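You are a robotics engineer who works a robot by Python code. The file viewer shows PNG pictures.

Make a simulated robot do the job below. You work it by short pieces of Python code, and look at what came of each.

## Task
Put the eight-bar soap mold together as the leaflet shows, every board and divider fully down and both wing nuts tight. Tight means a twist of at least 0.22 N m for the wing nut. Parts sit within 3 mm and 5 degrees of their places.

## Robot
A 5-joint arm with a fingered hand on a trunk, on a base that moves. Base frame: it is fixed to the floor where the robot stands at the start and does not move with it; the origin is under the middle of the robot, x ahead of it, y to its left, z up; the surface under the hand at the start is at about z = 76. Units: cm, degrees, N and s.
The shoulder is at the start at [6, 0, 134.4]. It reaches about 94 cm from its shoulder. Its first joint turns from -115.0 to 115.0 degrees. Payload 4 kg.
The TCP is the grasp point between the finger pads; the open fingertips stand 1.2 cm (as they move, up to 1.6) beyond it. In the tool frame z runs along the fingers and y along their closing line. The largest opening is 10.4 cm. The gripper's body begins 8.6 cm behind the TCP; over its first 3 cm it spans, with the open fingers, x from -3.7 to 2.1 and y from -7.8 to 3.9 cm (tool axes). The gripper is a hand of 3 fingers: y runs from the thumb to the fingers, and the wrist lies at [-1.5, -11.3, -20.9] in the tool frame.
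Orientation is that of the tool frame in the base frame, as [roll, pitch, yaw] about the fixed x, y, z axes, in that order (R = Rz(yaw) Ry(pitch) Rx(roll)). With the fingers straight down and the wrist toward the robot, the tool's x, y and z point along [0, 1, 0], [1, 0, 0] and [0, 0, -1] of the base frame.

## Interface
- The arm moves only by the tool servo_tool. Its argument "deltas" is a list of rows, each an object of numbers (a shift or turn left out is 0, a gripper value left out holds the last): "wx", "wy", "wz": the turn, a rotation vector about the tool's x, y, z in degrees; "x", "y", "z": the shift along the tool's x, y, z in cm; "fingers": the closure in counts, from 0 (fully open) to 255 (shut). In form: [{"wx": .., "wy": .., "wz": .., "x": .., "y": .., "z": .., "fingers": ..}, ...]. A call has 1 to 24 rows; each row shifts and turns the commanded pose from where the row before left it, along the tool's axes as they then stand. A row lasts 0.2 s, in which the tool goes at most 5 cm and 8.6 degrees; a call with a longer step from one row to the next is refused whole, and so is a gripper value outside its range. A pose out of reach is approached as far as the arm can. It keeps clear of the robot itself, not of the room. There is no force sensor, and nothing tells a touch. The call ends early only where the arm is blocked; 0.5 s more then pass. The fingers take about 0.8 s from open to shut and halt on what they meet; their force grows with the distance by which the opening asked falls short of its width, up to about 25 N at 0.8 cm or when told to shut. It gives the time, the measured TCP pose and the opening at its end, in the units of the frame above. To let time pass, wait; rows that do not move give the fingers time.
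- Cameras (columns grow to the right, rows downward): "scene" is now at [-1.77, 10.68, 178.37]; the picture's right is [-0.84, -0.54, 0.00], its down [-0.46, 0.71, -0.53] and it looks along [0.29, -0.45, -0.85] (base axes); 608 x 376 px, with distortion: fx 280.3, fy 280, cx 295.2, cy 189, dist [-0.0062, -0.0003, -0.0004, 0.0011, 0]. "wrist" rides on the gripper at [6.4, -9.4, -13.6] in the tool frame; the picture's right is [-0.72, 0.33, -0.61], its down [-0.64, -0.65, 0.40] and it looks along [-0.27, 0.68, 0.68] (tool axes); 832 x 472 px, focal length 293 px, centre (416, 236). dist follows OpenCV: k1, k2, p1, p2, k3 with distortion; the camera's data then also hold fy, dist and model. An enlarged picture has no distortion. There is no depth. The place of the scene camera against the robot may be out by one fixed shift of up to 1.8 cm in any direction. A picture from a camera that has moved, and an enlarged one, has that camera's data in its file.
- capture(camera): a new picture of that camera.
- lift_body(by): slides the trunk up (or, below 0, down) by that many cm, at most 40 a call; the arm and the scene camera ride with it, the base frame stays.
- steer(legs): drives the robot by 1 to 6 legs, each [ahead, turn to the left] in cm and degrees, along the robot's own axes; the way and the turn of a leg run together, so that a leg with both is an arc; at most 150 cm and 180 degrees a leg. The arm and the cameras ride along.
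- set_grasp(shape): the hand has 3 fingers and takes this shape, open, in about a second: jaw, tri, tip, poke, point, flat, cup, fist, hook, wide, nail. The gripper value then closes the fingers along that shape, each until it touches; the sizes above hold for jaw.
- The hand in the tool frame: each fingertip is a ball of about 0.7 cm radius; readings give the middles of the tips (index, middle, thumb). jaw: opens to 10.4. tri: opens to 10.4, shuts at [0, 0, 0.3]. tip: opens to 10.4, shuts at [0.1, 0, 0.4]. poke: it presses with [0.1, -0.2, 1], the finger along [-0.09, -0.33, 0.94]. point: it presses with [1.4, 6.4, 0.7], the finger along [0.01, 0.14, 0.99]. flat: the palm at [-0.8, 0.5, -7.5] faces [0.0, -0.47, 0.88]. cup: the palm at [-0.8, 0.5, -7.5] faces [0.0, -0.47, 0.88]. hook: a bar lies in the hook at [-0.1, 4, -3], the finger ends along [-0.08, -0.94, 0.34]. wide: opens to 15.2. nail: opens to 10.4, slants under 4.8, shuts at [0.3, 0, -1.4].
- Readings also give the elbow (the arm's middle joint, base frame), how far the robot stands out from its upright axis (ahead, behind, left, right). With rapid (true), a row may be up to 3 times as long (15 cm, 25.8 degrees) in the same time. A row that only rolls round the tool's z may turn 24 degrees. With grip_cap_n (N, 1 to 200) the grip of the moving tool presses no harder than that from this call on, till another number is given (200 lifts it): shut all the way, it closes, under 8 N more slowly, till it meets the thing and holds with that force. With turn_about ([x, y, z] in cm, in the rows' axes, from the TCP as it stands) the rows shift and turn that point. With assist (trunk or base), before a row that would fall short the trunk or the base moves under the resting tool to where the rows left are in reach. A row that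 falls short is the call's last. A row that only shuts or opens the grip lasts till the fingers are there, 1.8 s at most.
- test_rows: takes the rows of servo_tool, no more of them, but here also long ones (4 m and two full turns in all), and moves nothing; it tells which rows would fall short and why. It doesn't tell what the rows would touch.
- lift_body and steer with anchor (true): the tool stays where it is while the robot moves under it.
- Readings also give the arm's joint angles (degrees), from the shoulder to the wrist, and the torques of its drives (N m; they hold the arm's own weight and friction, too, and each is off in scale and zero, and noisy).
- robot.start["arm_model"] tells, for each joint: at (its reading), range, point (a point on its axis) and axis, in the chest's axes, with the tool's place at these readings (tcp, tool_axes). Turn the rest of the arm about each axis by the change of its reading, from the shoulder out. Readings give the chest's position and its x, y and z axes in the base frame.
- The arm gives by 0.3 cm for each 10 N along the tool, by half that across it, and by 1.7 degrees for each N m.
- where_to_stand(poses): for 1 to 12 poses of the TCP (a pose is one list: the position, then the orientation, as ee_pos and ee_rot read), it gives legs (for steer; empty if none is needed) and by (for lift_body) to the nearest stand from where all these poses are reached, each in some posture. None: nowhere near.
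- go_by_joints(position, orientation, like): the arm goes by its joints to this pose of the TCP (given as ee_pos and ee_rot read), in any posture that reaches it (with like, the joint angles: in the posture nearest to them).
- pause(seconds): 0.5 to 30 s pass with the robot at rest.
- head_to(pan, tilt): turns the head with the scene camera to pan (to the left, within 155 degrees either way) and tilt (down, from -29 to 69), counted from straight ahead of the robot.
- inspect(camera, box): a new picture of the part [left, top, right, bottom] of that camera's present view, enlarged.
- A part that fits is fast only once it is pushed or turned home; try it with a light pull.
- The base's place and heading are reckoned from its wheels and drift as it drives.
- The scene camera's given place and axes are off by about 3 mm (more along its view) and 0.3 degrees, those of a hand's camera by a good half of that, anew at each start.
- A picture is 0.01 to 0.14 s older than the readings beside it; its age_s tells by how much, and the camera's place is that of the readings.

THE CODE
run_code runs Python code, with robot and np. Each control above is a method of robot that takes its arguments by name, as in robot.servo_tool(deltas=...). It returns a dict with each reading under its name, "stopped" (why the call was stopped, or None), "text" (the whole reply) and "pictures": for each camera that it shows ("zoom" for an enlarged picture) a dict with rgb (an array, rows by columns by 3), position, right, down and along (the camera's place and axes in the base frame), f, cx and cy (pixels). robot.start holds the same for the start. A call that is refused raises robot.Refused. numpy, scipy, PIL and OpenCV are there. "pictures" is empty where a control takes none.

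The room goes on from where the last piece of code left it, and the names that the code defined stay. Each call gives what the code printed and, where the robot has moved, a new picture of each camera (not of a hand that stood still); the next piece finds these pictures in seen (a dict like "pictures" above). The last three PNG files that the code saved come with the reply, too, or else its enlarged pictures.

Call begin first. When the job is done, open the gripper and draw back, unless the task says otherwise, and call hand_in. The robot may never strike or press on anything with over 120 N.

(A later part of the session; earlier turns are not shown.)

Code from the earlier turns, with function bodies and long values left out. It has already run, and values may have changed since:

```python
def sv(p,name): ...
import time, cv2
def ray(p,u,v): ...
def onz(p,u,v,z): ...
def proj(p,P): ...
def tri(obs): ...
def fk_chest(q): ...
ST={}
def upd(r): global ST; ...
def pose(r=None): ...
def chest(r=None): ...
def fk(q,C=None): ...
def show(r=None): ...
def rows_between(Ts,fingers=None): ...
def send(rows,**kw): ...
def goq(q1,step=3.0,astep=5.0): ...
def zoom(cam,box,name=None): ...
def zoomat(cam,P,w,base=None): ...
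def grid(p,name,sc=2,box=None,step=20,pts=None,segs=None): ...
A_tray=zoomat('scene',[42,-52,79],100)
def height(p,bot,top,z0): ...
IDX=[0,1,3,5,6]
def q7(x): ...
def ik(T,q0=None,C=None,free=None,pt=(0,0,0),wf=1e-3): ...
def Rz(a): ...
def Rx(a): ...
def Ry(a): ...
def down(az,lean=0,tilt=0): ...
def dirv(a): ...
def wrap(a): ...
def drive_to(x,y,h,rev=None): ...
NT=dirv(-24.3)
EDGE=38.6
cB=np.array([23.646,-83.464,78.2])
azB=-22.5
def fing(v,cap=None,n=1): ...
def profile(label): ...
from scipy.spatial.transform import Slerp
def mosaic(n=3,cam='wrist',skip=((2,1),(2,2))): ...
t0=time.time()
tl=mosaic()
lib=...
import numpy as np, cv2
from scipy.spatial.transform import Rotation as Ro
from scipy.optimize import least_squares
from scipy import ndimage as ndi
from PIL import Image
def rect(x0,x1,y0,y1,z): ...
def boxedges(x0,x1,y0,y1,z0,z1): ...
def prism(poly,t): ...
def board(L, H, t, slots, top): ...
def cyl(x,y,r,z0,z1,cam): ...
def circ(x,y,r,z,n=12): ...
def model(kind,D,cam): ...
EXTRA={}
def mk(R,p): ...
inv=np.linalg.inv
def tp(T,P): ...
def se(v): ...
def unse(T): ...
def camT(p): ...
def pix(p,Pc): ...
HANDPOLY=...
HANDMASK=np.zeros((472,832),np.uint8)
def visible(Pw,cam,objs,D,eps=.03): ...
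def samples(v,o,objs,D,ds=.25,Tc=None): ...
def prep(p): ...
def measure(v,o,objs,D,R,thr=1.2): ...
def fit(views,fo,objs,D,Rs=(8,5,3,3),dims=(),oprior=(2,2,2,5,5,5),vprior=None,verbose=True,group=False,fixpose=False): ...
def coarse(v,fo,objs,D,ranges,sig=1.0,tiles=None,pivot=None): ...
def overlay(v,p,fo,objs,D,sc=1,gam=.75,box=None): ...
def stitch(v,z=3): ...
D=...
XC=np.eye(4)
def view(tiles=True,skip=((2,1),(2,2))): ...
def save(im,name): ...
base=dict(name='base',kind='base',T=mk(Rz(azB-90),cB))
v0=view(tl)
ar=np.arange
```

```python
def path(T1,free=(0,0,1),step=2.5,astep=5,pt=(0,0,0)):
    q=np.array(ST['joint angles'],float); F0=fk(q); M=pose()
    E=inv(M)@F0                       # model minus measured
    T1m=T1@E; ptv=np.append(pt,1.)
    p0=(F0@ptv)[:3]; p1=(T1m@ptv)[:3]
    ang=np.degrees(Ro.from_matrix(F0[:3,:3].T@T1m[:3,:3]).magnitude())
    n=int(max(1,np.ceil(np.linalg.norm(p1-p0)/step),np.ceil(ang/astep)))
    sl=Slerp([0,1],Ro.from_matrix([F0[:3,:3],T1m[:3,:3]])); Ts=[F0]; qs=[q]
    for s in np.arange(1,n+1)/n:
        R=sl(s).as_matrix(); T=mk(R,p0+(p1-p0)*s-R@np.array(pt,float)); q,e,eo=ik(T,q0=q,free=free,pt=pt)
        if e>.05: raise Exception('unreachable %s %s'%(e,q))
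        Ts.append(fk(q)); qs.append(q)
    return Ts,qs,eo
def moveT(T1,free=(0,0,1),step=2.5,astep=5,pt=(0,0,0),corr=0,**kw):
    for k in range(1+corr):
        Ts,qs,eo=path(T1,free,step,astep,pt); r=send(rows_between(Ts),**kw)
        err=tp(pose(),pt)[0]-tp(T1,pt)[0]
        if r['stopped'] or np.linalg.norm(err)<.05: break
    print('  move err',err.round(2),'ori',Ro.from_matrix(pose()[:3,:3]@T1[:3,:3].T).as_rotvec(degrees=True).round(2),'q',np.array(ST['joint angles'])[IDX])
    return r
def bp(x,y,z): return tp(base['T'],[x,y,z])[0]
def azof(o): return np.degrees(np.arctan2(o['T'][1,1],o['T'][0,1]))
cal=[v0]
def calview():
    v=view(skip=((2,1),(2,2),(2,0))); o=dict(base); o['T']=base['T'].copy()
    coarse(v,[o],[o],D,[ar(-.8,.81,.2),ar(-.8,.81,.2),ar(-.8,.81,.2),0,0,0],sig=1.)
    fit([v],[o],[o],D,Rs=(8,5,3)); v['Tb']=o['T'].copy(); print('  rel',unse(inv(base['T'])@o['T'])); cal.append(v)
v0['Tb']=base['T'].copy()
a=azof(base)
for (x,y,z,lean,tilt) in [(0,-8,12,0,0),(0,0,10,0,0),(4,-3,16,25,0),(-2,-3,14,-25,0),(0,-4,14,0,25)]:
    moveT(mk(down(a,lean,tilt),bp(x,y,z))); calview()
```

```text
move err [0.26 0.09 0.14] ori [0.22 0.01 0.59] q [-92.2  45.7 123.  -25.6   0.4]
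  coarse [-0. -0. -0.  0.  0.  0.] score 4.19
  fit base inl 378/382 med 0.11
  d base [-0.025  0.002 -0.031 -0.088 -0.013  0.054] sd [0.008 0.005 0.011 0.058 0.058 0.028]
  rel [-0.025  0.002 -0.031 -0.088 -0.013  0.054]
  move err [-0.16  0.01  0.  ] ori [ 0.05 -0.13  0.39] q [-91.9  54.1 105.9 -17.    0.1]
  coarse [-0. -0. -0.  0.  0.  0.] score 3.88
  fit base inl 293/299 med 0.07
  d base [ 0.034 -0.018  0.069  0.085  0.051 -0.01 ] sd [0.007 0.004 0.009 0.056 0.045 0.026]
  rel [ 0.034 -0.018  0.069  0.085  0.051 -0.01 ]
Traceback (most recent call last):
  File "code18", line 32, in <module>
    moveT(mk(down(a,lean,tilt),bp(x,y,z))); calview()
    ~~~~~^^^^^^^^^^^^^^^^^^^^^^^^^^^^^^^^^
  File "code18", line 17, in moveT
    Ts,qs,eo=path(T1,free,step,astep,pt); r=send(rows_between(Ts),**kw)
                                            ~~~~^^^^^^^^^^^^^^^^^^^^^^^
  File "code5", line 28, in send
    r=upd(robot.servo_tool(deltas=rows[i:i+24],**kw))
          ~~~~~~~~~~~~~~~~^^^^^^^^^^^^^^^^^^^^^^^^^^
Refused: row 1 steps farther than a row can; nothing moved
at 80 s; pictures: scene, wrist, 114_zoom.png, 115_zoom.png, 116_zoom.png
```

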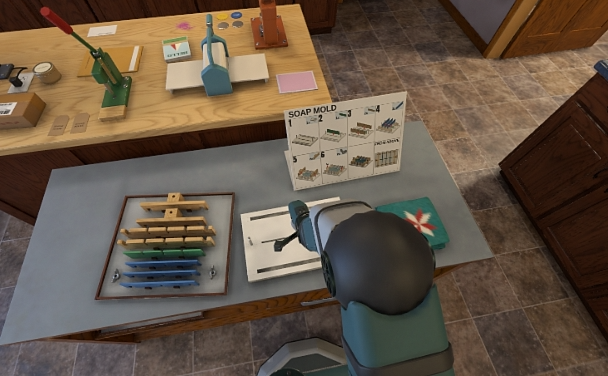

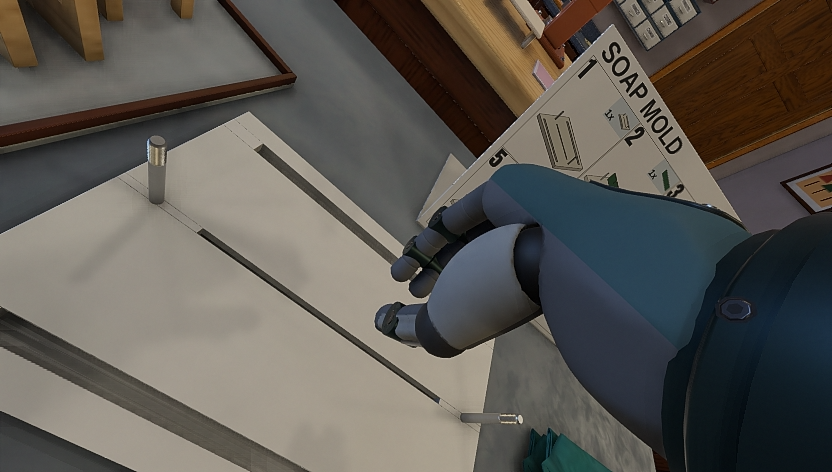

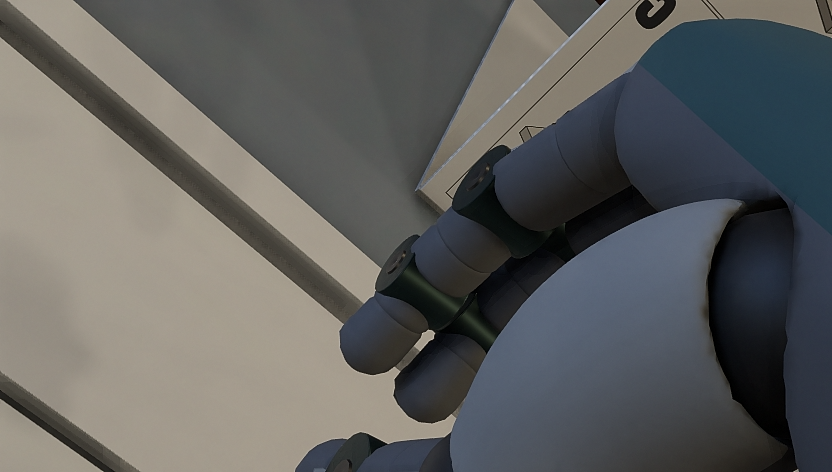

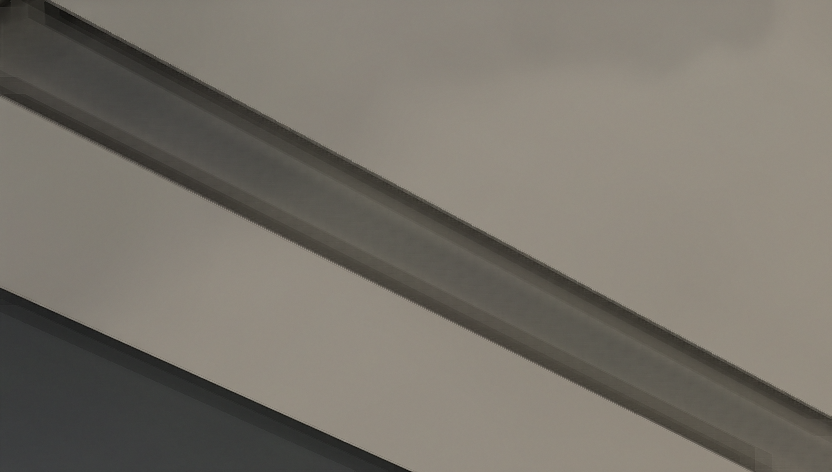

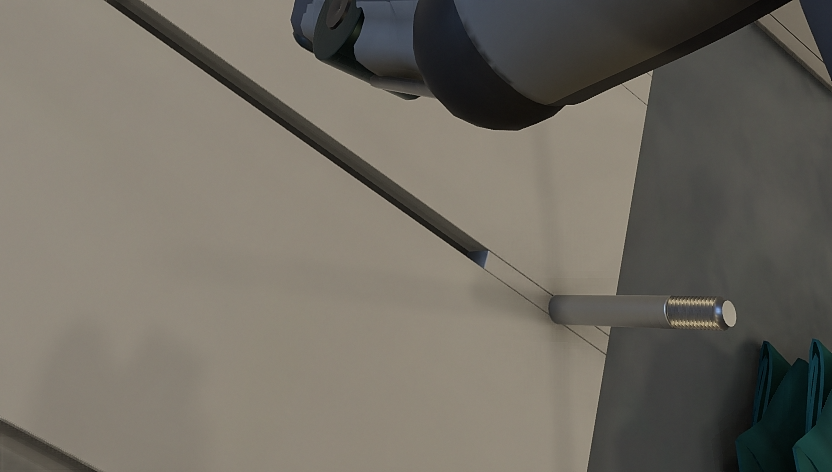

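```python
def subdiv(Ts,qs,step=4.5,astep=7):
    out=[Ts[0]]
    for A,B,qa,qb in zip(Ts[:-1],Ts[1:],qs[:-1],qs[1:]):
        d=unse(inv(A)@B); k=int(max(1,np.ceil(np.linalg.norm(d[:3])/step),np.ceil(np.linalg.norm(d[3:])/astep)))
        out+=[fk(qa+(qb-qa)*s) for s in np.arange(1,k+1)/k]
    return out
def moveT(T1,free=(0,0,1),step=2.5,astep=4,pt=(0,0,0),corr=0,quiet=False,**kw):
    for k in range(1+corr):
        Ts,qs,eo=path(T1,free,step,astep,pt); r=send(rows_between(subdiv(Ts,qs)),**kw)
        err=tp(pose(),pt)[0]-tp(T1,pt)[0]
        if r['stopped'] or np.linalg.norm(err)<.05: break
    if not quiet: print('  move err',err.round(2),'ori',Ro.from_matrix(pose()[:3,:3]@T1[:3,:3].T).as_rotvec(degrees=True).round(2),'q',np.array(ST['joint angles'])[IDX])
    return r
ims=[]
for (x,y,z,lean,tilt) in [(2,-3,16,25,0),(-2,-3,14,-25,0),(0,-4,14,0,25),(0,-5,16,0,-15)]:
    moveT(mk(down(a,lean,tilt),bp(x,y,z))); calview(); ims.append(overlay(cal[-1],cal[-1]['full'],[base],[base],D))
save(np.vstack([np.hstack(ims[:2]),np.hstack(ims[2:])]),'o.png')
```

```text
move err [ 0.05 -0.28 -0.04] ori [ -0.12  -0.14 -32.8 ] q [-87.7  44.5 121.3 -29.5  37.5]
  coarse [-0.  -0.   0.2  0.   0.   0. ] score 3.94
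  fit base inl 279/279 med 0.06
  d base [-0.025  0.076 -0.098 -0.056  0.15   0.052] sd [0.013 0.006 0.014 0.071 0.087 0.037]
  rel [-0.025  0.076  0.102 -0.056  0.15   0.052]
  move err [-0.16 -0.03  0.18] ori [-0.16  0.39 34.92] q [-96.7  46.3 118.2 -28.1 -38.1]
  coarse [-0. -0. -0.  0.  0.  0.] score 3.98
  fit base inl 390/395 med 0.11
  d base [ 0.026 -0.027  0.029  0.14  -0.055  0.1  ] sd [0.009 0.006 0.012 0.056 0.048 0.027]
  rel [ 0.026 -0.027  0.029  0.14  -0.055  0.1  ]
  move err [ 0.16  0.05 -0.  ] ori [-0.04 -0.09  0.59] q [-92.1  50.   96.3  21.6   0.2]
  coarse [-0.   0.2 -0.   0.   0.   0. ] score 3.62
  fit base inl 335/341 med 0.05
  d base [ 0.103 -0.09   0.005  0.058  0.133 -0.262] sd [0.009 0.005 0.012 0.069 0.067 0.024]
  rel [ 0.103  0.11   0.005  0.058  0.133 -0.262]
  move err [ 0.1   0.05 -0.19] ori [-0.08 -0.18  0.69] q [-92.1  44.8 127.  -44.    0. ]
  coarse [-0. -0. -0.  0.  0.  0.] score 3.79
  fit base inl 349/358 med 0.07
  d base [-0.008  0.08  -0.074  0.056  0.022  0.07 ] sd [0.007 0.007 0.013 0.064 0.056 0.036]
  rel [-0.008  0.08  -0.074  0.056  0.022  0.07 ]
at 92 s; pictures: scene, wrist, o.png
```

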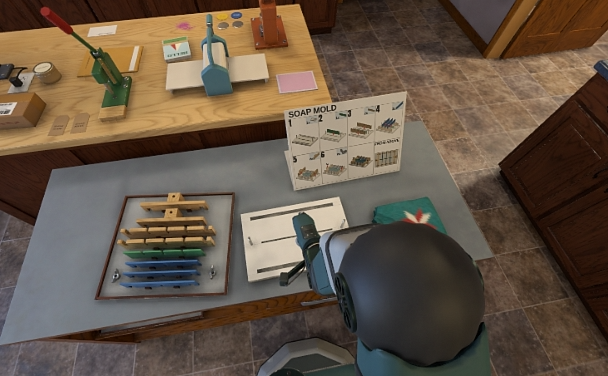

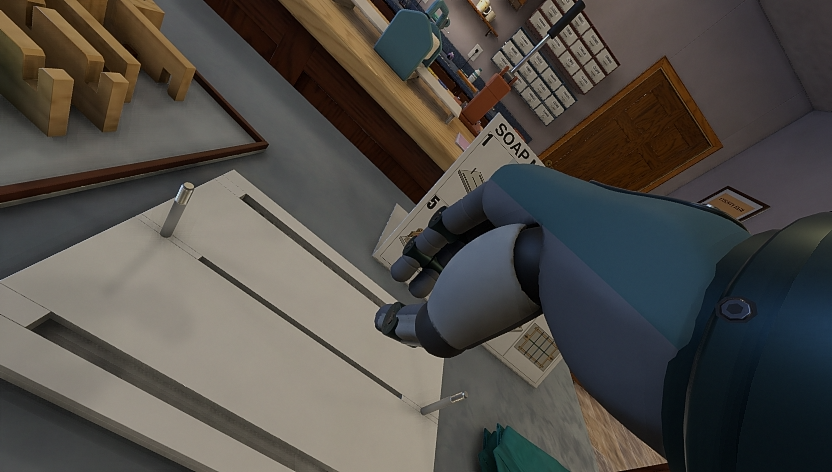

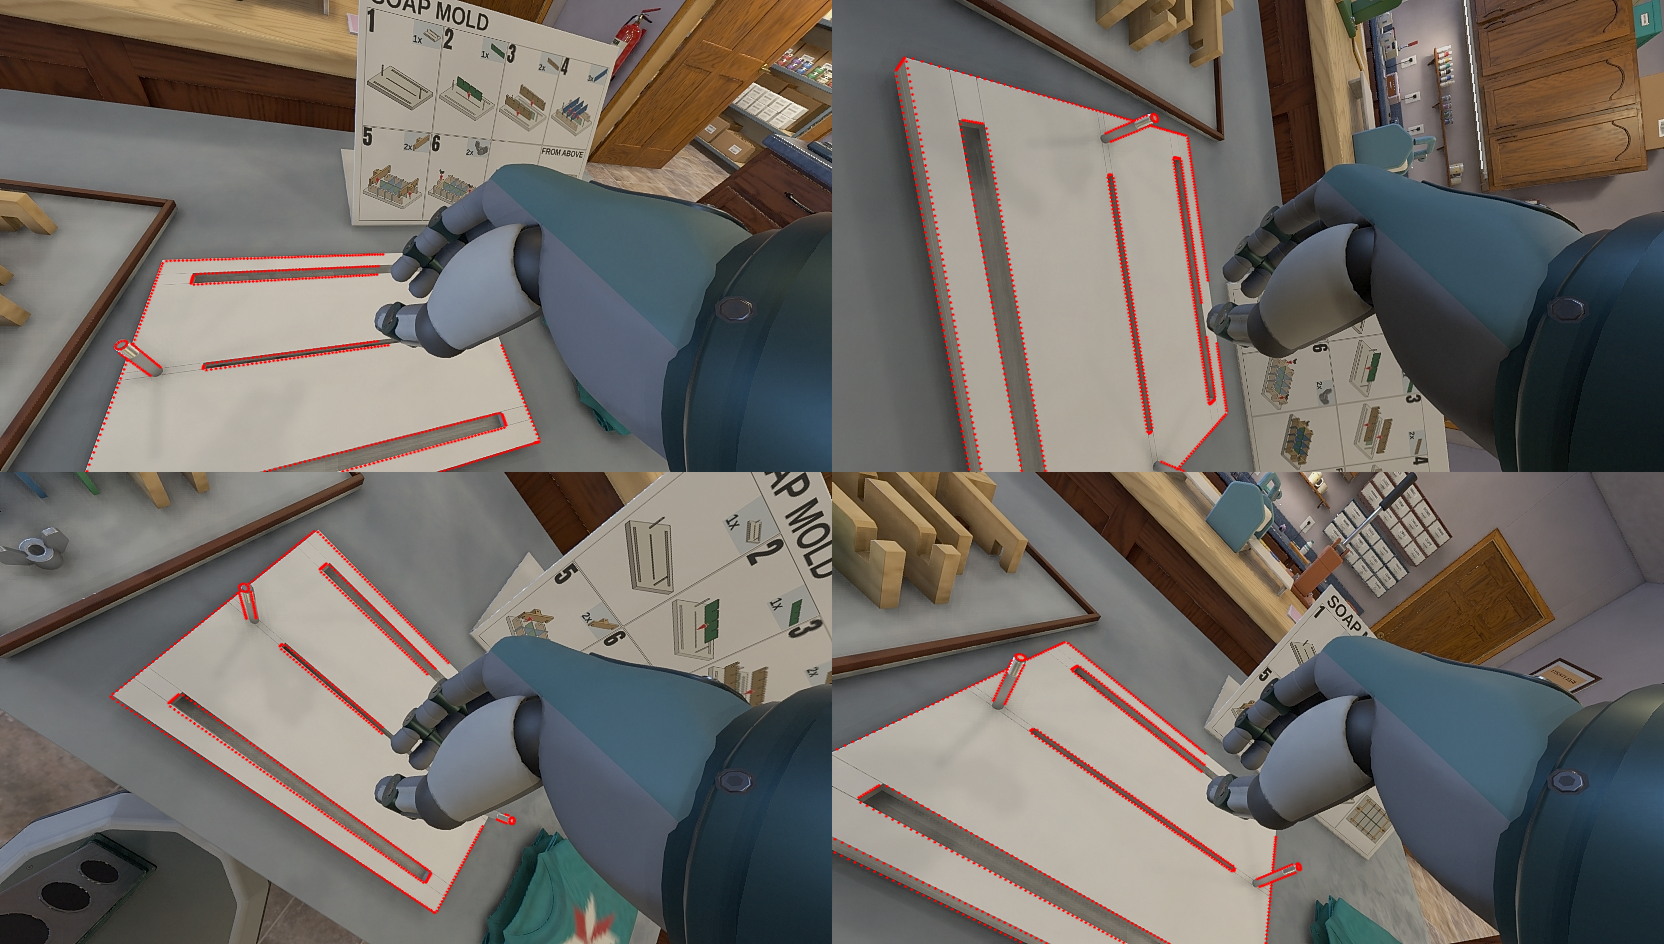

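```python
for v in cal: v['Tc']=base['T']@inv(v['Tb'])@v['Tn']
Ms=fit(cal,[base],[base],D,Rs=(4,3),dims=['bL','bW','bH','gy','gw','gl','cw','cl','sr','sh','str'],vprior=[.3,.3,.3,.5,.5,.5],fixpose=True)
CO=[inv(v['Tc'])@base['T'] for v in cal]
def res(x,scale=True):
    X=se(x[:6]); B=base['T']@se(np.r_[x[6:9],x[9:12]]); r=[]
    for v,c in zip(cal,CO):
        c=c.copy(); c[:3,3]*=1+x[12]/100
        tcp=inv(v['Traw'])@v['Tt']
        d=unse(inv(v['Traw']@tcp)@B@inv(c)@inv(X)@tcp); r+=list(d[:3]/.04)+list(d[3:]/.07)
    r+=list(x[:3]/.17)+list(x[3:6]/.17)+[x[12]/.5]+list(Ro.from_matrix(B[:3,:3]@Rz(90-azof(base))).as_rotvec(degrees=True)[:2]/.05)
    return np.array(r)
s=least_squares(res,np.zeros(13)); print(s.x, np.sqrt(np.diag(inv(s.jac.T@s.jac)))); print(res(s.x)[:42].reshape(-1,6)*[.04,.04,.04,.07,.07,.07])
for v in cal: print(unse(inv(v['Tt'])@v['Traw']), unse(inv(v['Tt'])@v['Traw']@se(s.x[:6]))[:3])
```

```text
fit base inl 2294/2338 med 0.05
  dims {'bL': (35.949, 0.017), 'bW': (23.423, 0.013), 'bH': (2.141, 0.024), 'gy': (9.242, 0.005), 'gw': (1.274, 0.004), 'gl': (29.863, 0.018), 'cw': (0.564, 0.007), 'cl': (24.505, 0.024), 'sr': (0.397, 0.003), 'sh': (6.482, 0.014), 'str': (0.305, 0.005)}
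[ 0.047  0.084  0.138  0.051  0.035  0.03   0.108  0.079  0.016  0.077  0.074  0.001 -0.287] [0.044 0.044 0.076 0.056 0.047 0.07  0.041 0.056 0.077 0.039 0.042 0.079 0.297]
[[-0.022  0.004 -0.023 -0.017  0.054 -0.004]
 [-0.033  0.024 -0.029 -0.119  0.046  0.054]
 [ 0.027  0.054  0.036  0.066  0.005 -0.014]
 [-0.049 -0.005  0.032 -0.079 -0.002 -0.024]
 [-0.016  0.007  0.075  0.069  0.092  0.117]
 [ 0.095 -0.05  -0.008  0.052 -0.18  -0.218]
 [-0.009 -0.03  -0.078  0.017 -0.01   0.087]]
[  6.568  -9.22  -13.608 -38.799  47.994 134.415] [  6.443  -9.166 -13.509]
[  6.543  -9.495 -13.541 -38.845  47.873 134.446] [  6.418  -9.44  -13.442]
[  6.501  -9.259 -13.535 -38.797  47.746 134.398] [  6.376  -9.204 -13.436]
[  6.544  -9.466 -13.532 -38.898  47.839 134.393] [  6.419  -9.411 -13.434]
[  6.633  -9.316 -13.567 -38.9    48.095 134.482] [  6.508  -9.262 -13.468]
[  6.409  -9.408 -13.394 -38.794  48.135 134.343] [  6.284  -9.353 -13.295]
[  6.497  -9.452 -13.48  -38.782  47.889 134.305] [  6.373  -9.397 -13.381]
at 92 s; pictures: none, as the robot has not moved
```

```python
s=least_squares(lambda x:res(np.r_[x,0]),np.zeros(12)); print(s.x)
XC=se(s.x[:6]); base['T']=base['T']@se(s.x[6:12])
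m=np.mean([unse(inv(v['Tt'])@v['Traw']) for v in cal],0); TCraw=se(m); TC=TCraw@XC; print(unse(TC))
def level(T): return mk(Rz(np.degrees(np.arctan2(T[1,0],T[0,0]))),T[:3,3])
print(unse(inv(level(base['T']))@base['T'])); base['T']=level(base['T'])
moveT(mk(down(a),bp(0,0,8)))
def toolin(o,tiles=False):
    v=view(tiles); b=dict(o); b['T']=o['T'].copy(); fit([v],[b],[b],D,Rs=(4,3,2),verbose=False)
    return inv(b['T'])@v['Tc']@inv(TC), inv(o['T'])@v['Tc']@inv(TC), inv(o['T'])@pose()
ref=None
for d in [{},{},dict(y=.05),dict(y=.05),dict(y=.1),dict(y=-.05),dict(y=-.05),dict(y=-.1),dict(x=.05),dict(x=.05),dict(x=.1),dict(x=-.05),dict(x=-.05),dict(x=-.1),dict(z=.2),dict(z=.2),dict(z=-.4)]:
    send([d or dict(x=0)]); A=toolin(base); ref=A[0] if ref is None else ref
    print(d,unse(inv(ref)@A[0]).round(2),unse(inv(ref)@A[1]).round(2),unse(inv(ref)@A[2])[:3].round(2))
save(seen['wrist']['rgb'][:50],'o.png')
```

```text
[ 0.048  0.067  0.102  0.051  0.035  0.03   0.106  0.1   -0.03   0.077  0.074  0.001]
[  6.423  -9.332 -13.456 -38.845  48.027 134.39 ]
[-0.     0.     0.    -0.007 -0.039 -0.   ]
  move err [-0.11 -0.1   0.01] ori [0.12 0.28 0.29] q [-91.7  57.2 104.1 -18.    0. ]
{} [ 0.  0.  0. -0.  0.  0.] [-0.09  0.04  0.08  0.08  0.04 -0.03] [0.   0.01 0.03]
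{} [ 0.01 -0.01  0.02  0.07  0.01  0.  ] [-0.08  0.02  0.07  0.05  0.04 -0.03] [ 0.02 -0.02  0.02]
{'y': 0.05} [0.01 0.   0.02 0.06 0.   0.  ] [-0.08  0.02  0.07  0.05  0.04 -0.03] [ 0.02 -0.01  0.02]
{'y': 0.05} [ 0.08  0.12  0.06  0.1   0.03 -0.02] [ 0.07  0.02  0.01  0.05  0.03 -0.03] [ 0.04  0.19 -0.03]
{'y': 0.1} [ 0.04  0.1   0.05  0.07  0.03 -0.02] [ 0.06  0.04 -0.    0.04  0.03 -0.02] [ 0.04  0.19 -0.04]
{'y': -0.05} [ 0.04  0.1   0.05  0.07  0.03 -0.02] [ 0.06  0.03 -0.    0.03  0.03 -0.02] [ 0.04  0.19 -0.04]
{'y': -0.05} [ 0.04  0.1   0.05  0.06  0.03 -0.02] [ 0.06  0.03 -0.    0.03  0.03 -0.02] [ 0.04  0.19 -0.04]
{'y': -0.1} [ 0.04  0.07  0.06  0.07  0.04 -0.02] [-0.05 -0.   -0.04  0.01  0.03  0.09] [ 0.08 -0.15  0.  ]
{'x': 0.05} [ 0.19 -0.02  0.08  0.05  0.08 -0.06] [ 0.13  0.01  0.13  0.05  0.11 -0.05] [ 0.29  0.02 -0.11]
{'x': 0.05} [ 0.19  0.    0.11  0.08  0.1  -0.07] [ 0.14  0.02  0.14  0.06  0.11 -0.05] [ 0.3   0.03 -0.09]
{'x': 0.1} [ 0.22  0.02  0.12  0.05  0.12 -0.07] [ 0.28 -0.03  0.09  0.09  0.04 -0.09] [0.25 0.01 0.11]
{'x': -0.05} [ 0.3  -0.02  0.05  0.05  0.15 -0.1 ] [ 0.14  0.02  0.    0.03  0.08 -0.16] [ 0.24 -0.06 -0.04]
{'x': -0.05} [ 0.19 -0.01  0.07  0.06  0.1  -0.06] [ 0.14  0.02  0.    0.04  0.08 -0.16] [ 0.23 -0.07 -0.03]
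{'x': -0.1} [ 0.16 -0.02  0.08  0.07  0.08 -0.06] [ 0.01  0.01  0.02  0.01 -0.02  0.02] [ 0.06 -0.07  0.03]
{'z': 0.2} [ 0.1  -0.1   0.28  0.09  0.05 -0.04] [ 0.14 -0.09  0.41  0.06  0.01 -0.01] [ 0.1  -0.17  0.26]
{'z': 0.2} [ 0.11 -0.06  0.47  0.08  0.06 -0.04] [ 0.06 -0.07  0.49  0.14  0.05 -0.1 ] [ 0.1  -0.03  0.42]
{'z': -0.4} [ 0.11 -0.01  0.23  0.05  0.05 -0.04] [ 0.16 -0.    0.12 -0.01 -0.01 -0.11] [ 0.12 -0.    0.05]
at 100 s; pictures: scene, wrist, o.png
```

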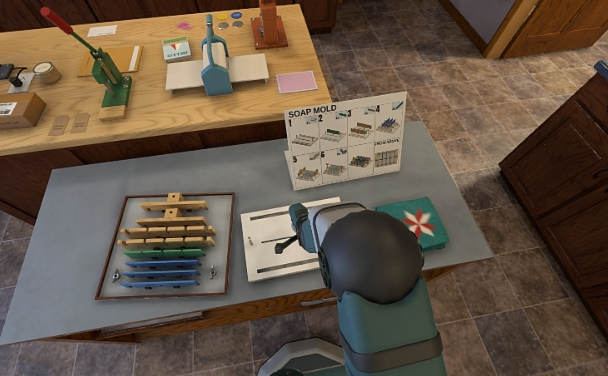

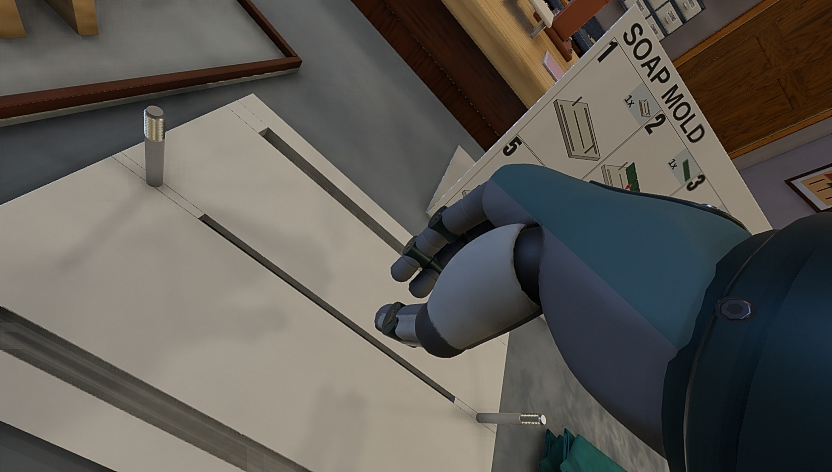

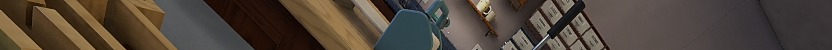

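```python
Told=mk(Rz(azB-90),cB); W=base['T']@inv(Told)
parts={}
for nm,kind,a_,b_,H in [('green','green',(79,294),(401,174),6),('blue1','blue',(110,332),(408,220),5),('blue2','blue',(127,368),(428,252),5),('side1','side',(25,268),(413,126),6),('side2','side',(5,228),(390,90),6),('end1','end',(36,179),(322,78),5),('end2','end',(4,118),(285,22),5)]:
    p1=onz(A_tray,*a_,76.3+H);p2=onz(A_tray,*b_,76.3+H); m=(p1+p2)/2; m[2]=76.3
    parts[nm]=dict(name=nm,kind=kind,T=W@mk(Rz(-32.1-90),m))
parts['blue3']=dict(name='blue3',kind='blue',T=parts['blue2']['T']@se([0,-3.1,0,0,0,0]))
for k,o in parts.items(): print(k,unse(inv(parts['green']['T'])@o['T']))
ALL=lambda:[base]+list(parts.values())
TAB=dict(name='table',T=W@mk(Rz(-24.3-90),NT*EDGE+[0,0,76]))   # y=0 is the near edge
def edged(x,y): return -tp(inv(TAB['T']),[x,y,76])[0][1]
def j1pos(): return tp(chest(),[6,0,0])[0]
def standfor(T,r,h):
    """J1 axis position for which tool pose T is exactly reachable, wrist r cm away; robot centre for heading h"""
    w=tp(T,[-1.508,-11.352,-20.918])[0]; ax=T[:3,:3]@[0,.602,.799]; d=np.r_[ax[:2]/np.linalg.norm(ax[:2]),0]
    return w-r*d-6*dirv(h),np.degrees(np.arctan2(d[1],d[0]))
g=parts['green']; Tg=mk(down(azof(g)),tp(g['T'],[0,0,5])[0])
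print(ST['robot x, y, heading'],edged(*ST['robot x, y, heading'][:2]))
for r_ in (44,47,50): c,az=standfor(Tg,r_,-115); print(c,az,edged(*c[:2]))
def j1err(T):
    w=tp(T,[-1.508,-11.352,-20.918])[0]; ax=T[:3,:3]@[0,.602,.799]; d=np.r_[ax[:2]/np.linalg.norm(ax[:2]),0]
    n=np.array([-d[1],d[0],0]); j=j1pos(); h=chest()[:3,0]
    s=((w-j)@n)/(h@n); return s,(w-j-s*h)@d   # distance to drive ahead, wrist radius then
print(j1err(Tg), j1err(mk(down(azof(base)),bp(0,0,5))))
```

```text
green [-0.  0.  0.  0.  0.  0.]
blue1 [-0.015 -3.144  0.     0.     0.     0.   ]
blue2 [ 0.012 -6.255  0.     0.     0.     0.   ]
side1 [0.046 3.568 0.    0.    0.    0.   ]
side2 [-0.034  7.333  0.     0.     0.     0.   ]
end1 [-0.106 11.274  0.     0.     0.     0.   ]
end2 [-0.334 17.532  0.     0.     0.     0.   ]
blue3 [ 0.012 -9.355  0.     0.     0.     0.   ]
[-29.62, -55.56, -115.2] 39.436807996815524
[ -4.944  -8.828 102.247] -33.184292185772094 37.17638824987558
[ -7.454  -7.186 102.247] -33.184292185772094 40.148631771289914
[ -9.965  -5.544 102.247] -33.184292185772094 43.12087529270424
(np.float64(-53.19254555225738), np.float64(46.796121365610446)) (np.float64(-0.3857970562835979), np.float64(45.53244655905762))
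at 100 s; pictures: none, as the robot has not moved
```

```python
def lift(dz,**kw):
    T=pose(); T[2,3]+=dz; return moveT(T,**kw)
def ahead(s):
    r=upd(robot.steer(legs=[[float(s),0]])); print('  drove',round(s,2),r['robot x, y, heading'],r['stopped']); return r
lift(10)
ahead(j1err(Tg)[0]); print(j1err(Tg))
def gp(x,y,z): return tp(parts['green']['T'],[x,y,z])[0]
ag=azof(parts['green'])
moveT(mk(down(ag),gp(0,0,13)))
tv=[view()]
P_=list(parts.values())
coarse(tv[0],P_,P_,D,[ar(-2,2.1,.25),ar(-2,2.1,.25),ar(-.6,.7,.3),0,0,ar(-1.5,1.6,.5)],sig=1.2)
save(overlay(tv[0],stitch(tv[0]),P_,P_,D,sc=.9,box=[0,0,1800,1416]),'o.png')
```

```text
move err [0.01 0.01 0.16] ori [-0.04 -0.09  0.  ] q [-91.7  42.3 109.9  -9.1   0. ]
  drove -53.2 [-7.91, -9.02, -115.0] None
(np.float64(-1.6854540130177076), np.float64(46.394573305360474))
  move err [ 0.11 -0.09 -0.01] ori [0.25 0.2  1.58] q [-83.4  53.5 103.9 -14.2   0.2]
  coarse [1.75 0.25 0.   0.   0.   1.  ] score 2.21
at 106 s; pictures: scene, wrist, o.png
```

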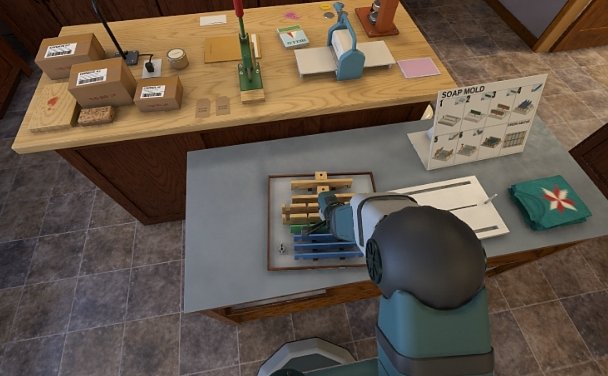

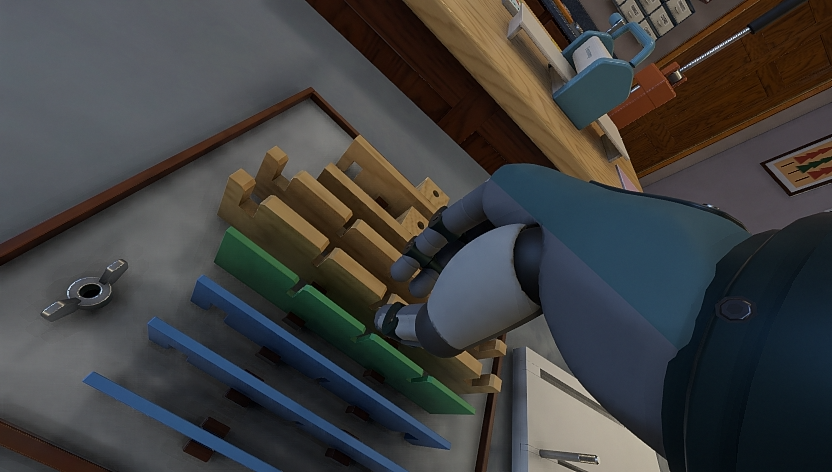

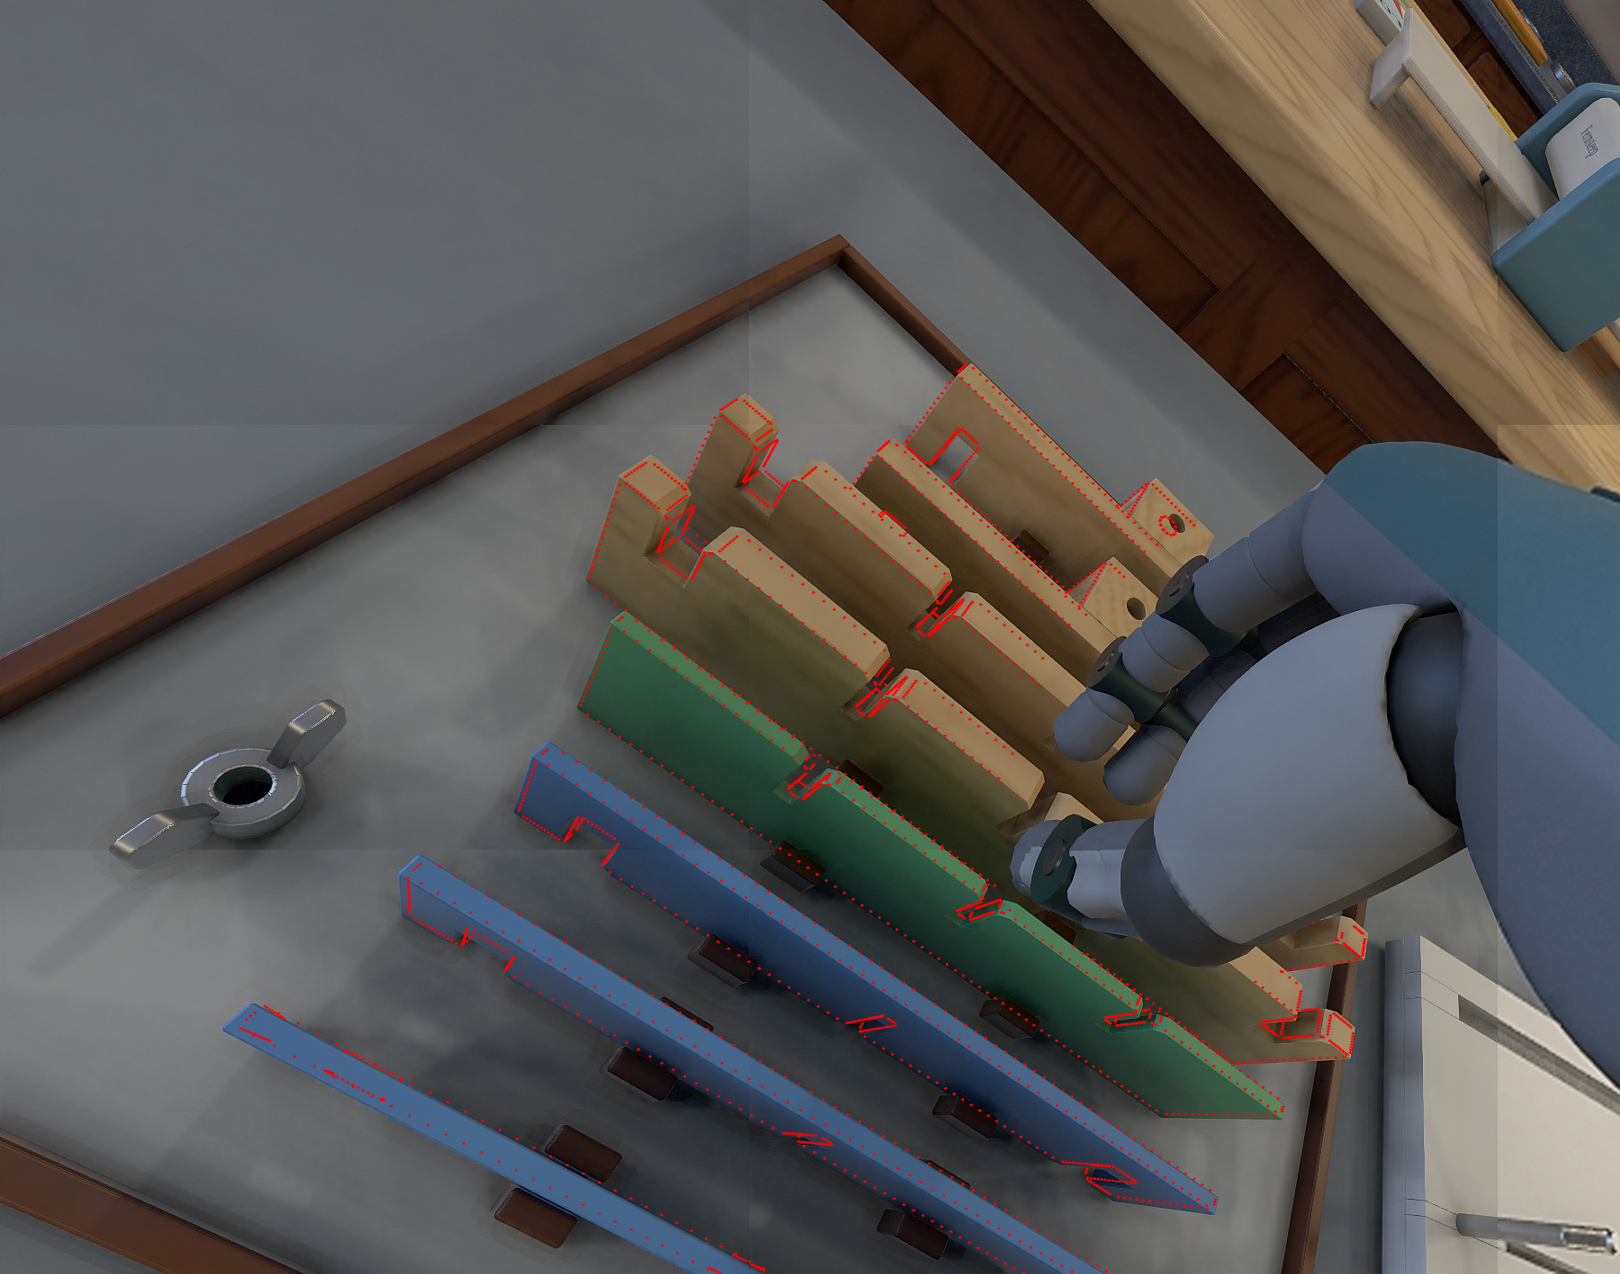

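```python
Wc=parts['green']['T']@inv(W@mk(Rz(-32.1-90),(lambda m:[m[0],m[1],76.3])((onz(A_tray,79,294,82.3)+onz(A_tray,401,174,82.3))/2)))
base['T']=Wc@base['T']; TAB['T']=Wc@TAB['T']
ag=azof(parts['green'])
for (x,y,z,lean,tilt) in [(0,-6,13,0,-12),(3,2,13,22,0),(-3,0,13,-22,0),(0,8,13,0,10)]:
    moveT(mk(down(ag,lean,tilt),gp(x,y,z))); tv.append(view(skip=((2,1),(2,2),(2,0))))
ims=[overlay(v,v['full'],P_,P_,D) for v in tv[1:]]
save(np.vstack([np.hstack(ims[:2]),np.hstack(ims[2:])]),'o.png')
save(stitch(tv[1])['rgb'][200:,:1700],'o2.png')
```

```text
move err [0.03 0.04 0.1 ] ori [-0.33 -0.14 -1.02] q [-81.5  52.  122.3 -43.6  -0.2]
  move err [ 0.08  0.06 -0.01] ori [  0.07   0.2  -31.94] q [-77.1  56.  104.5 -22.7  33.9]
  move err [-0.03 -0.09  0.07] ori [ 0.08 -0.42 30.03] q [-86.7  53.6 107.  -23.  -33.2]
  move err [0.1  0.02 0.11] ori [ 0.16  0.25 -1.02] q [-81.8  63.7  74.7  14.8   0.1]
at 115 s; pictures: scene, wrist, o.png, o2.png
```

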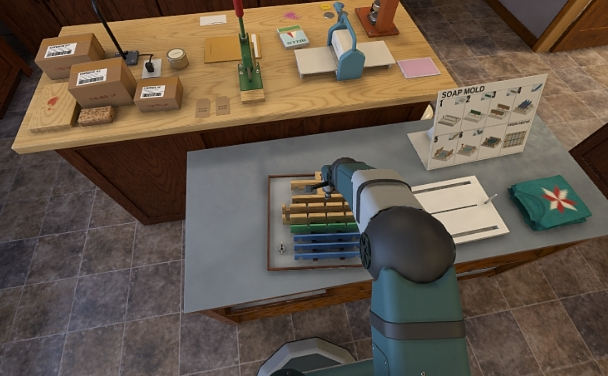

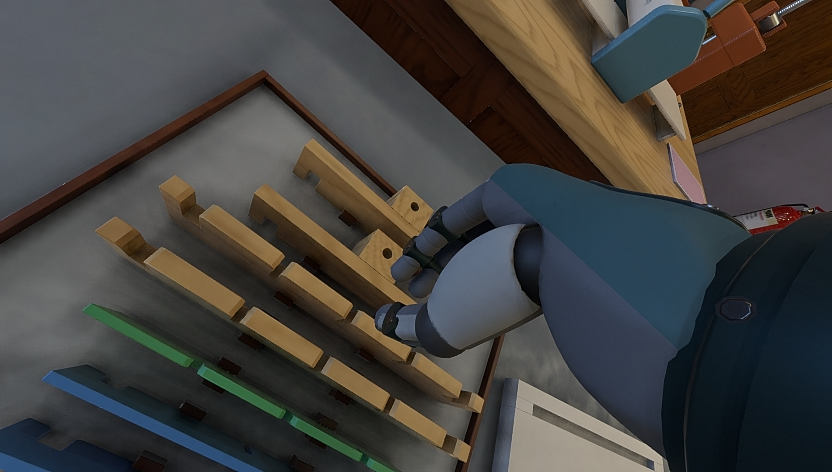

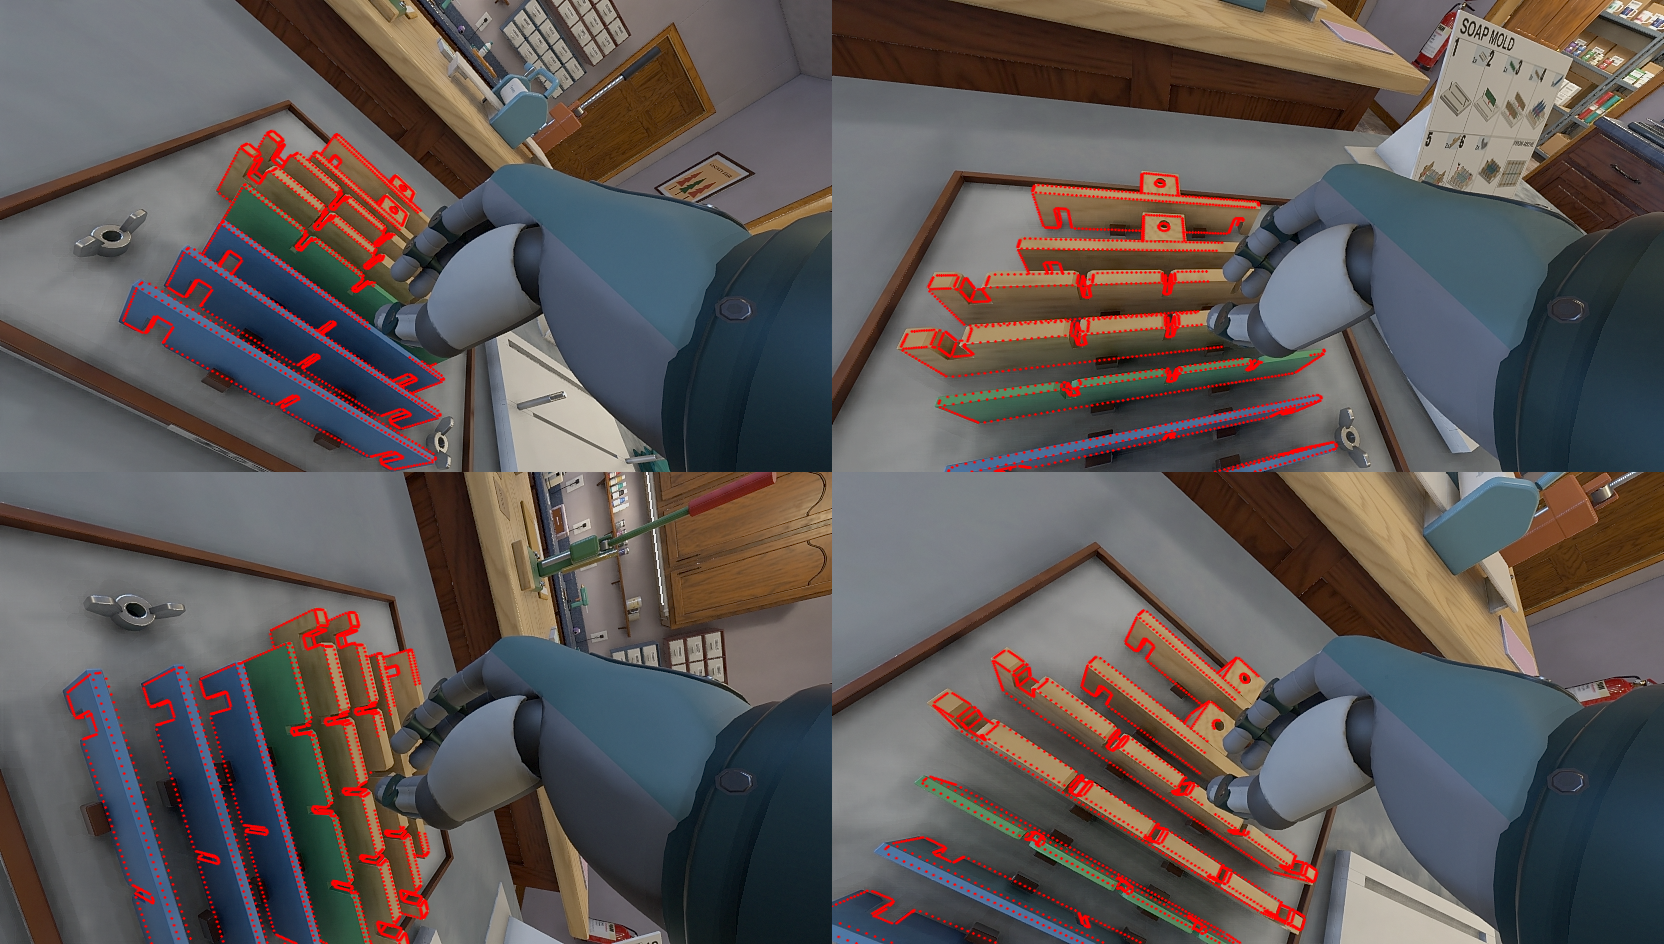

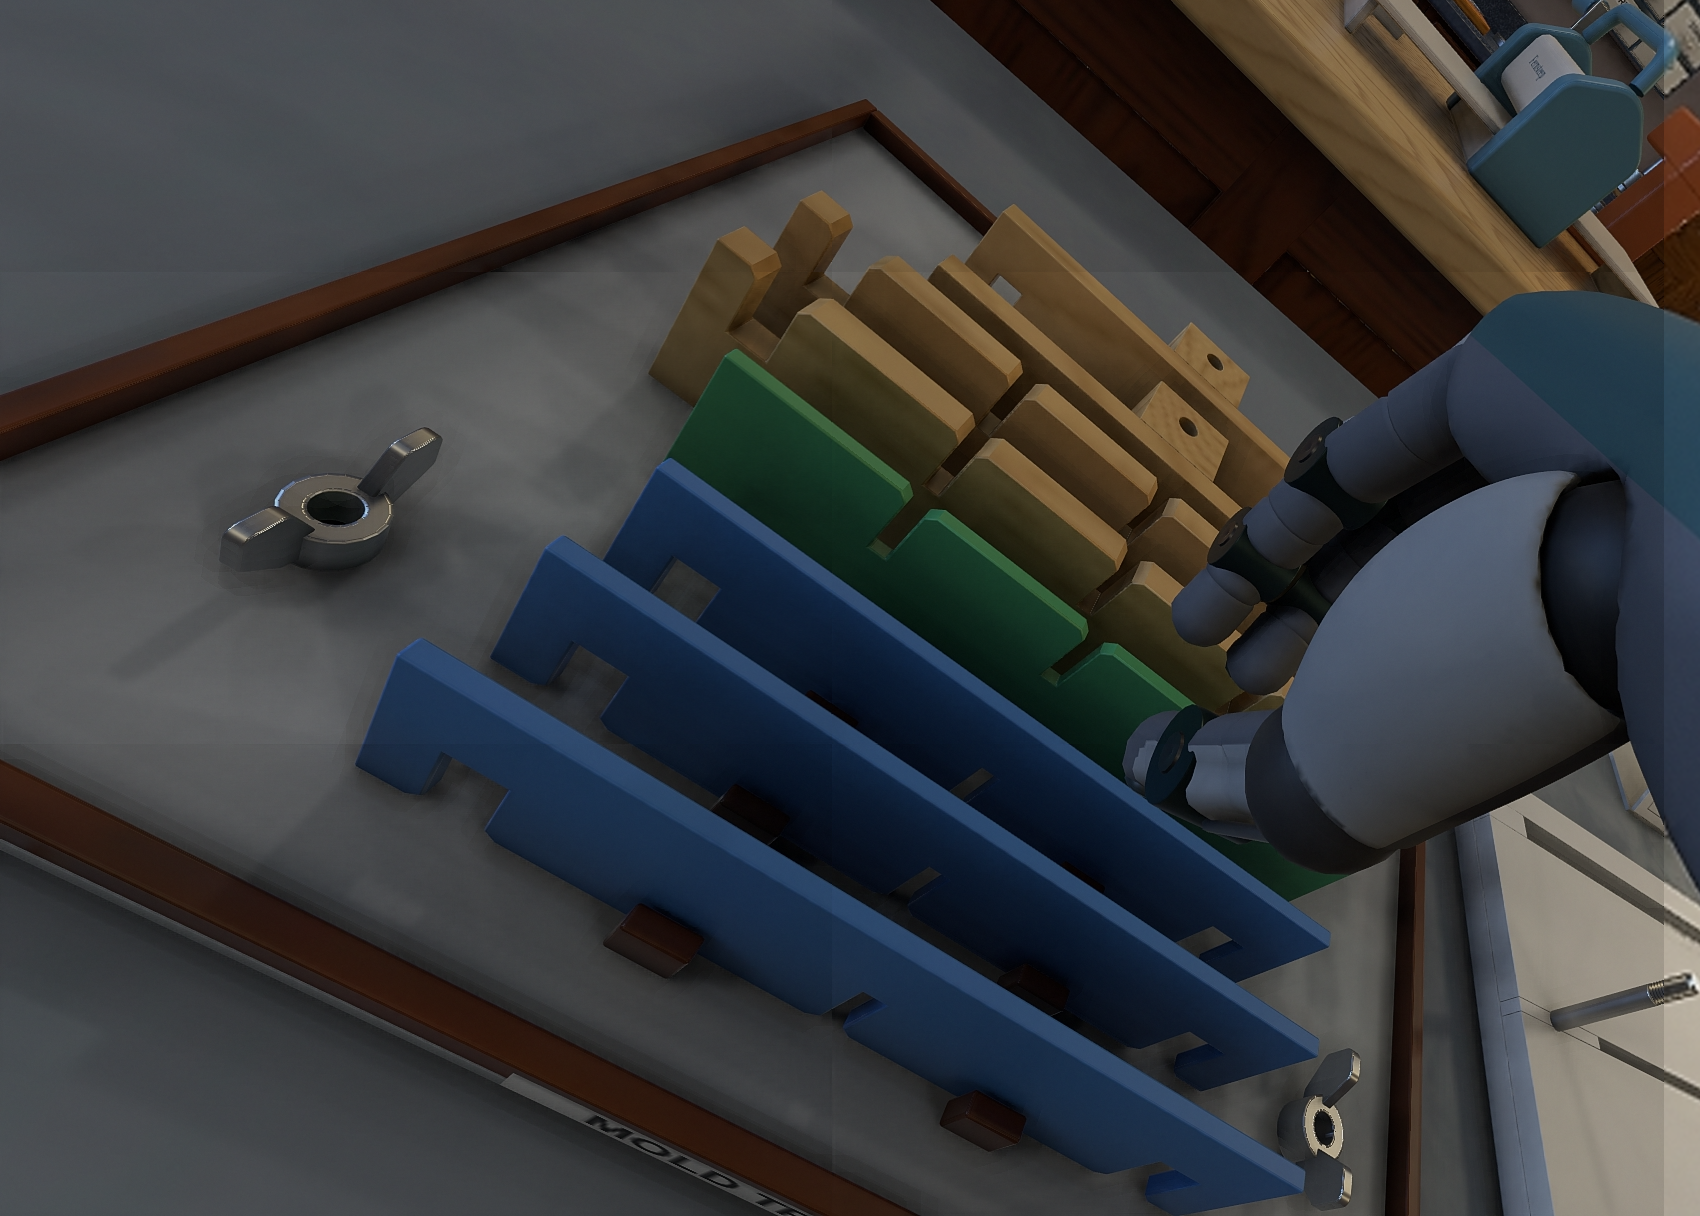

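```python
D.update(Gt=.44,St=1.12,Et=1.12,Bc2=.25,Bcz2=.25,Bc=.25,Bcz=.25,Ec=.25,Ecz=.25,Bd=2.6,Bd2=2.6,Ed=2.6,Gd=2.5,Sd=2.5,Sd2=2.5,Sw2=1.3,Bw2=1.3,Ew=1.3,Gw=.6,Sw=.6,Bw=.6,Lw=3.6,Ll=3.5,Lz=4.8,Ly=2.65)
t0=time.time()
for o in P_: o['prior']=(.5,.5,.15,.5,.2,.5)
fit(tv,P_,P_,D,Rs=(14,10),verbose=False)
dims=['GL','GH','Gt','p','Gw','Gd','SL','SH','St','Sx','Sw2','Sd2','Sw','Sd','BL','BH','Bx','Bw2','Bd2','Bw','Bd','EL','EH','Et','Ex','Ew','Ed','Lw','Ll','Lz','Ly','Lr']
Ms=fit(tv,P_,P_,D,Rs=(10,7,5,4),dims=dims,vprior=[.05,.05,.05,.08,.08,.08]); print(time.time()-t0)
for k,o in parts.items(): print(k,unse(inv(level(parts['green']['T']))@o['T']))
print(parts['green']['T'][2,3])
save(overlay(tv[1],stitch(tv[1]),P_,P_,D,sc=1.2,box=[300,350,1500,1416]),'o.png')
save(overlay(tv[4],stitch(tv[4]),P_,P_,D,sc=1.2,box=[200,350,1500,1416]),'o2.png')
```

```text
fit green inl 1154/1352 med 0.36
  fit blue1 inl 778/861 med 0.30
  fit blue2 inl 576/655 med 0.35
  fit side1 inl 1373/1647 med 0.36
  fit side2 inl 1253/1450 med 0.33
  fit end1 inl 450/481 med 0.25
  fit end2 inl 614/687 med 0.26
  fit blue3 inl 331/407 med 0.36
  d green [-0.058 -0.055  0.098  0.07   0.109  0.011] sd [0.029 0.032 0.054 0.081 0.058 0.04 ]
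  d blue1 [-0.042 -0.03   0.117  0.255 -0.088 -0.118] sd [0.029 0.03  0.045 0.068 0.069 0.041]
  d blue2 [-0.04   0.009  0.088  0.266 -0.178 -0.111] sd [0.029 0.028 0.046 0.071 0.074 0.042]
  d side1 [-0.011 -0.003 -0.032 -0.501  0.333  0.296] sd [0.03  0.036 0.048 0.087 0.048 0.039]
  d side2 [ 0.031  0.08  -0.046  0.093  0.159  0.303] sd [0.03  0.041 0.049 0.107 0.049 0.041]
  d end1 [ 0.05  -0.145 -0.004 -0.642 -0.266 -0.706] sd [0.033 0.049 0.056 0.214 0.108 0.11 ]
  d end2 [-0.017 -0.031 -0.085 -0.399 -0.08  -0.586] sd [0.034 0.061 0.059 0.252 0.117 0.125]
  d blue3 [-0.039  0.023  0.063  0.07  -0.047 -0.06 ] sd [0.029 0.028 0.047 0.075 0.104 0.048]
  dims {'GL': (24.251, 0.044), 'GH': (5.972, 0.036), 'Gt': (0.477, 0.003), 'p': (6.225, 0.011), 'Gw': (0.615, 0.007), 'Gd': (2.556, 0.017), 'SL': (29.592, 0.053), 'SH': (5.99, 0.025), 'St': (1.188, 0.004), 'Sx': (12.82, 0.023), 'Sw2': (1.366, 0.008), 'Sd2': (2.573, 0.013), 'Sw': (0.603, 0.006), 'Sd': (2.558, 0.014), 'BL': (22.382, 0.041), 'BH': (4.978, 0.016), 'Bx': (9.203, 0.017), 'Bw2': (1.354, 0.007), 'Bd2': (2.553, 0.018), 'Bw': (0.647, 0.011), 'Bd': (2.546, 0.027), 'EL': (22.36, 0.046), 'EH': (5.034, 0.034), 'Et': (1.177, 0.011), 'Ex': (9.198, 0.02), 'Ew': (1.311, 0.017), 'Ed': (2.604, 0.032), 'Lw': (4.007, 0.015), 'Ll': (3.345, 0.022), 'Lz': (5.083, 0.034), 'Ly': (2.549, 0.023), 'Lr': (0.504, 0.011)}
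19.51071548461914
green [ 0.     0.     0.    -0.032 -0.132 -0.   ]
blue1 [ 0.012 -3.109 -0.01   0.031 -0.092  0.018]
blue2 [ 0.015 -6.228 -0.01   0.047 -0.101  0.024]
side1 [-0.001  3.634 -0.013  0.126 -0.136 -0.018]
side2 [-0.004  7.46  -0.014  0.171 -0.123 -0.025]
end1 [-0.014 11.327 -0.087  0.387  0.071  0.184]
end2 [-0.219 17.513 -0.094  0.417  0.07   0.15 ]
blue3 [ 0.019 -9.357 -0.004 -0.074 -0.084  0.039]
76.50034760489667
at 115 s; pictures: o.png, o2.png
```

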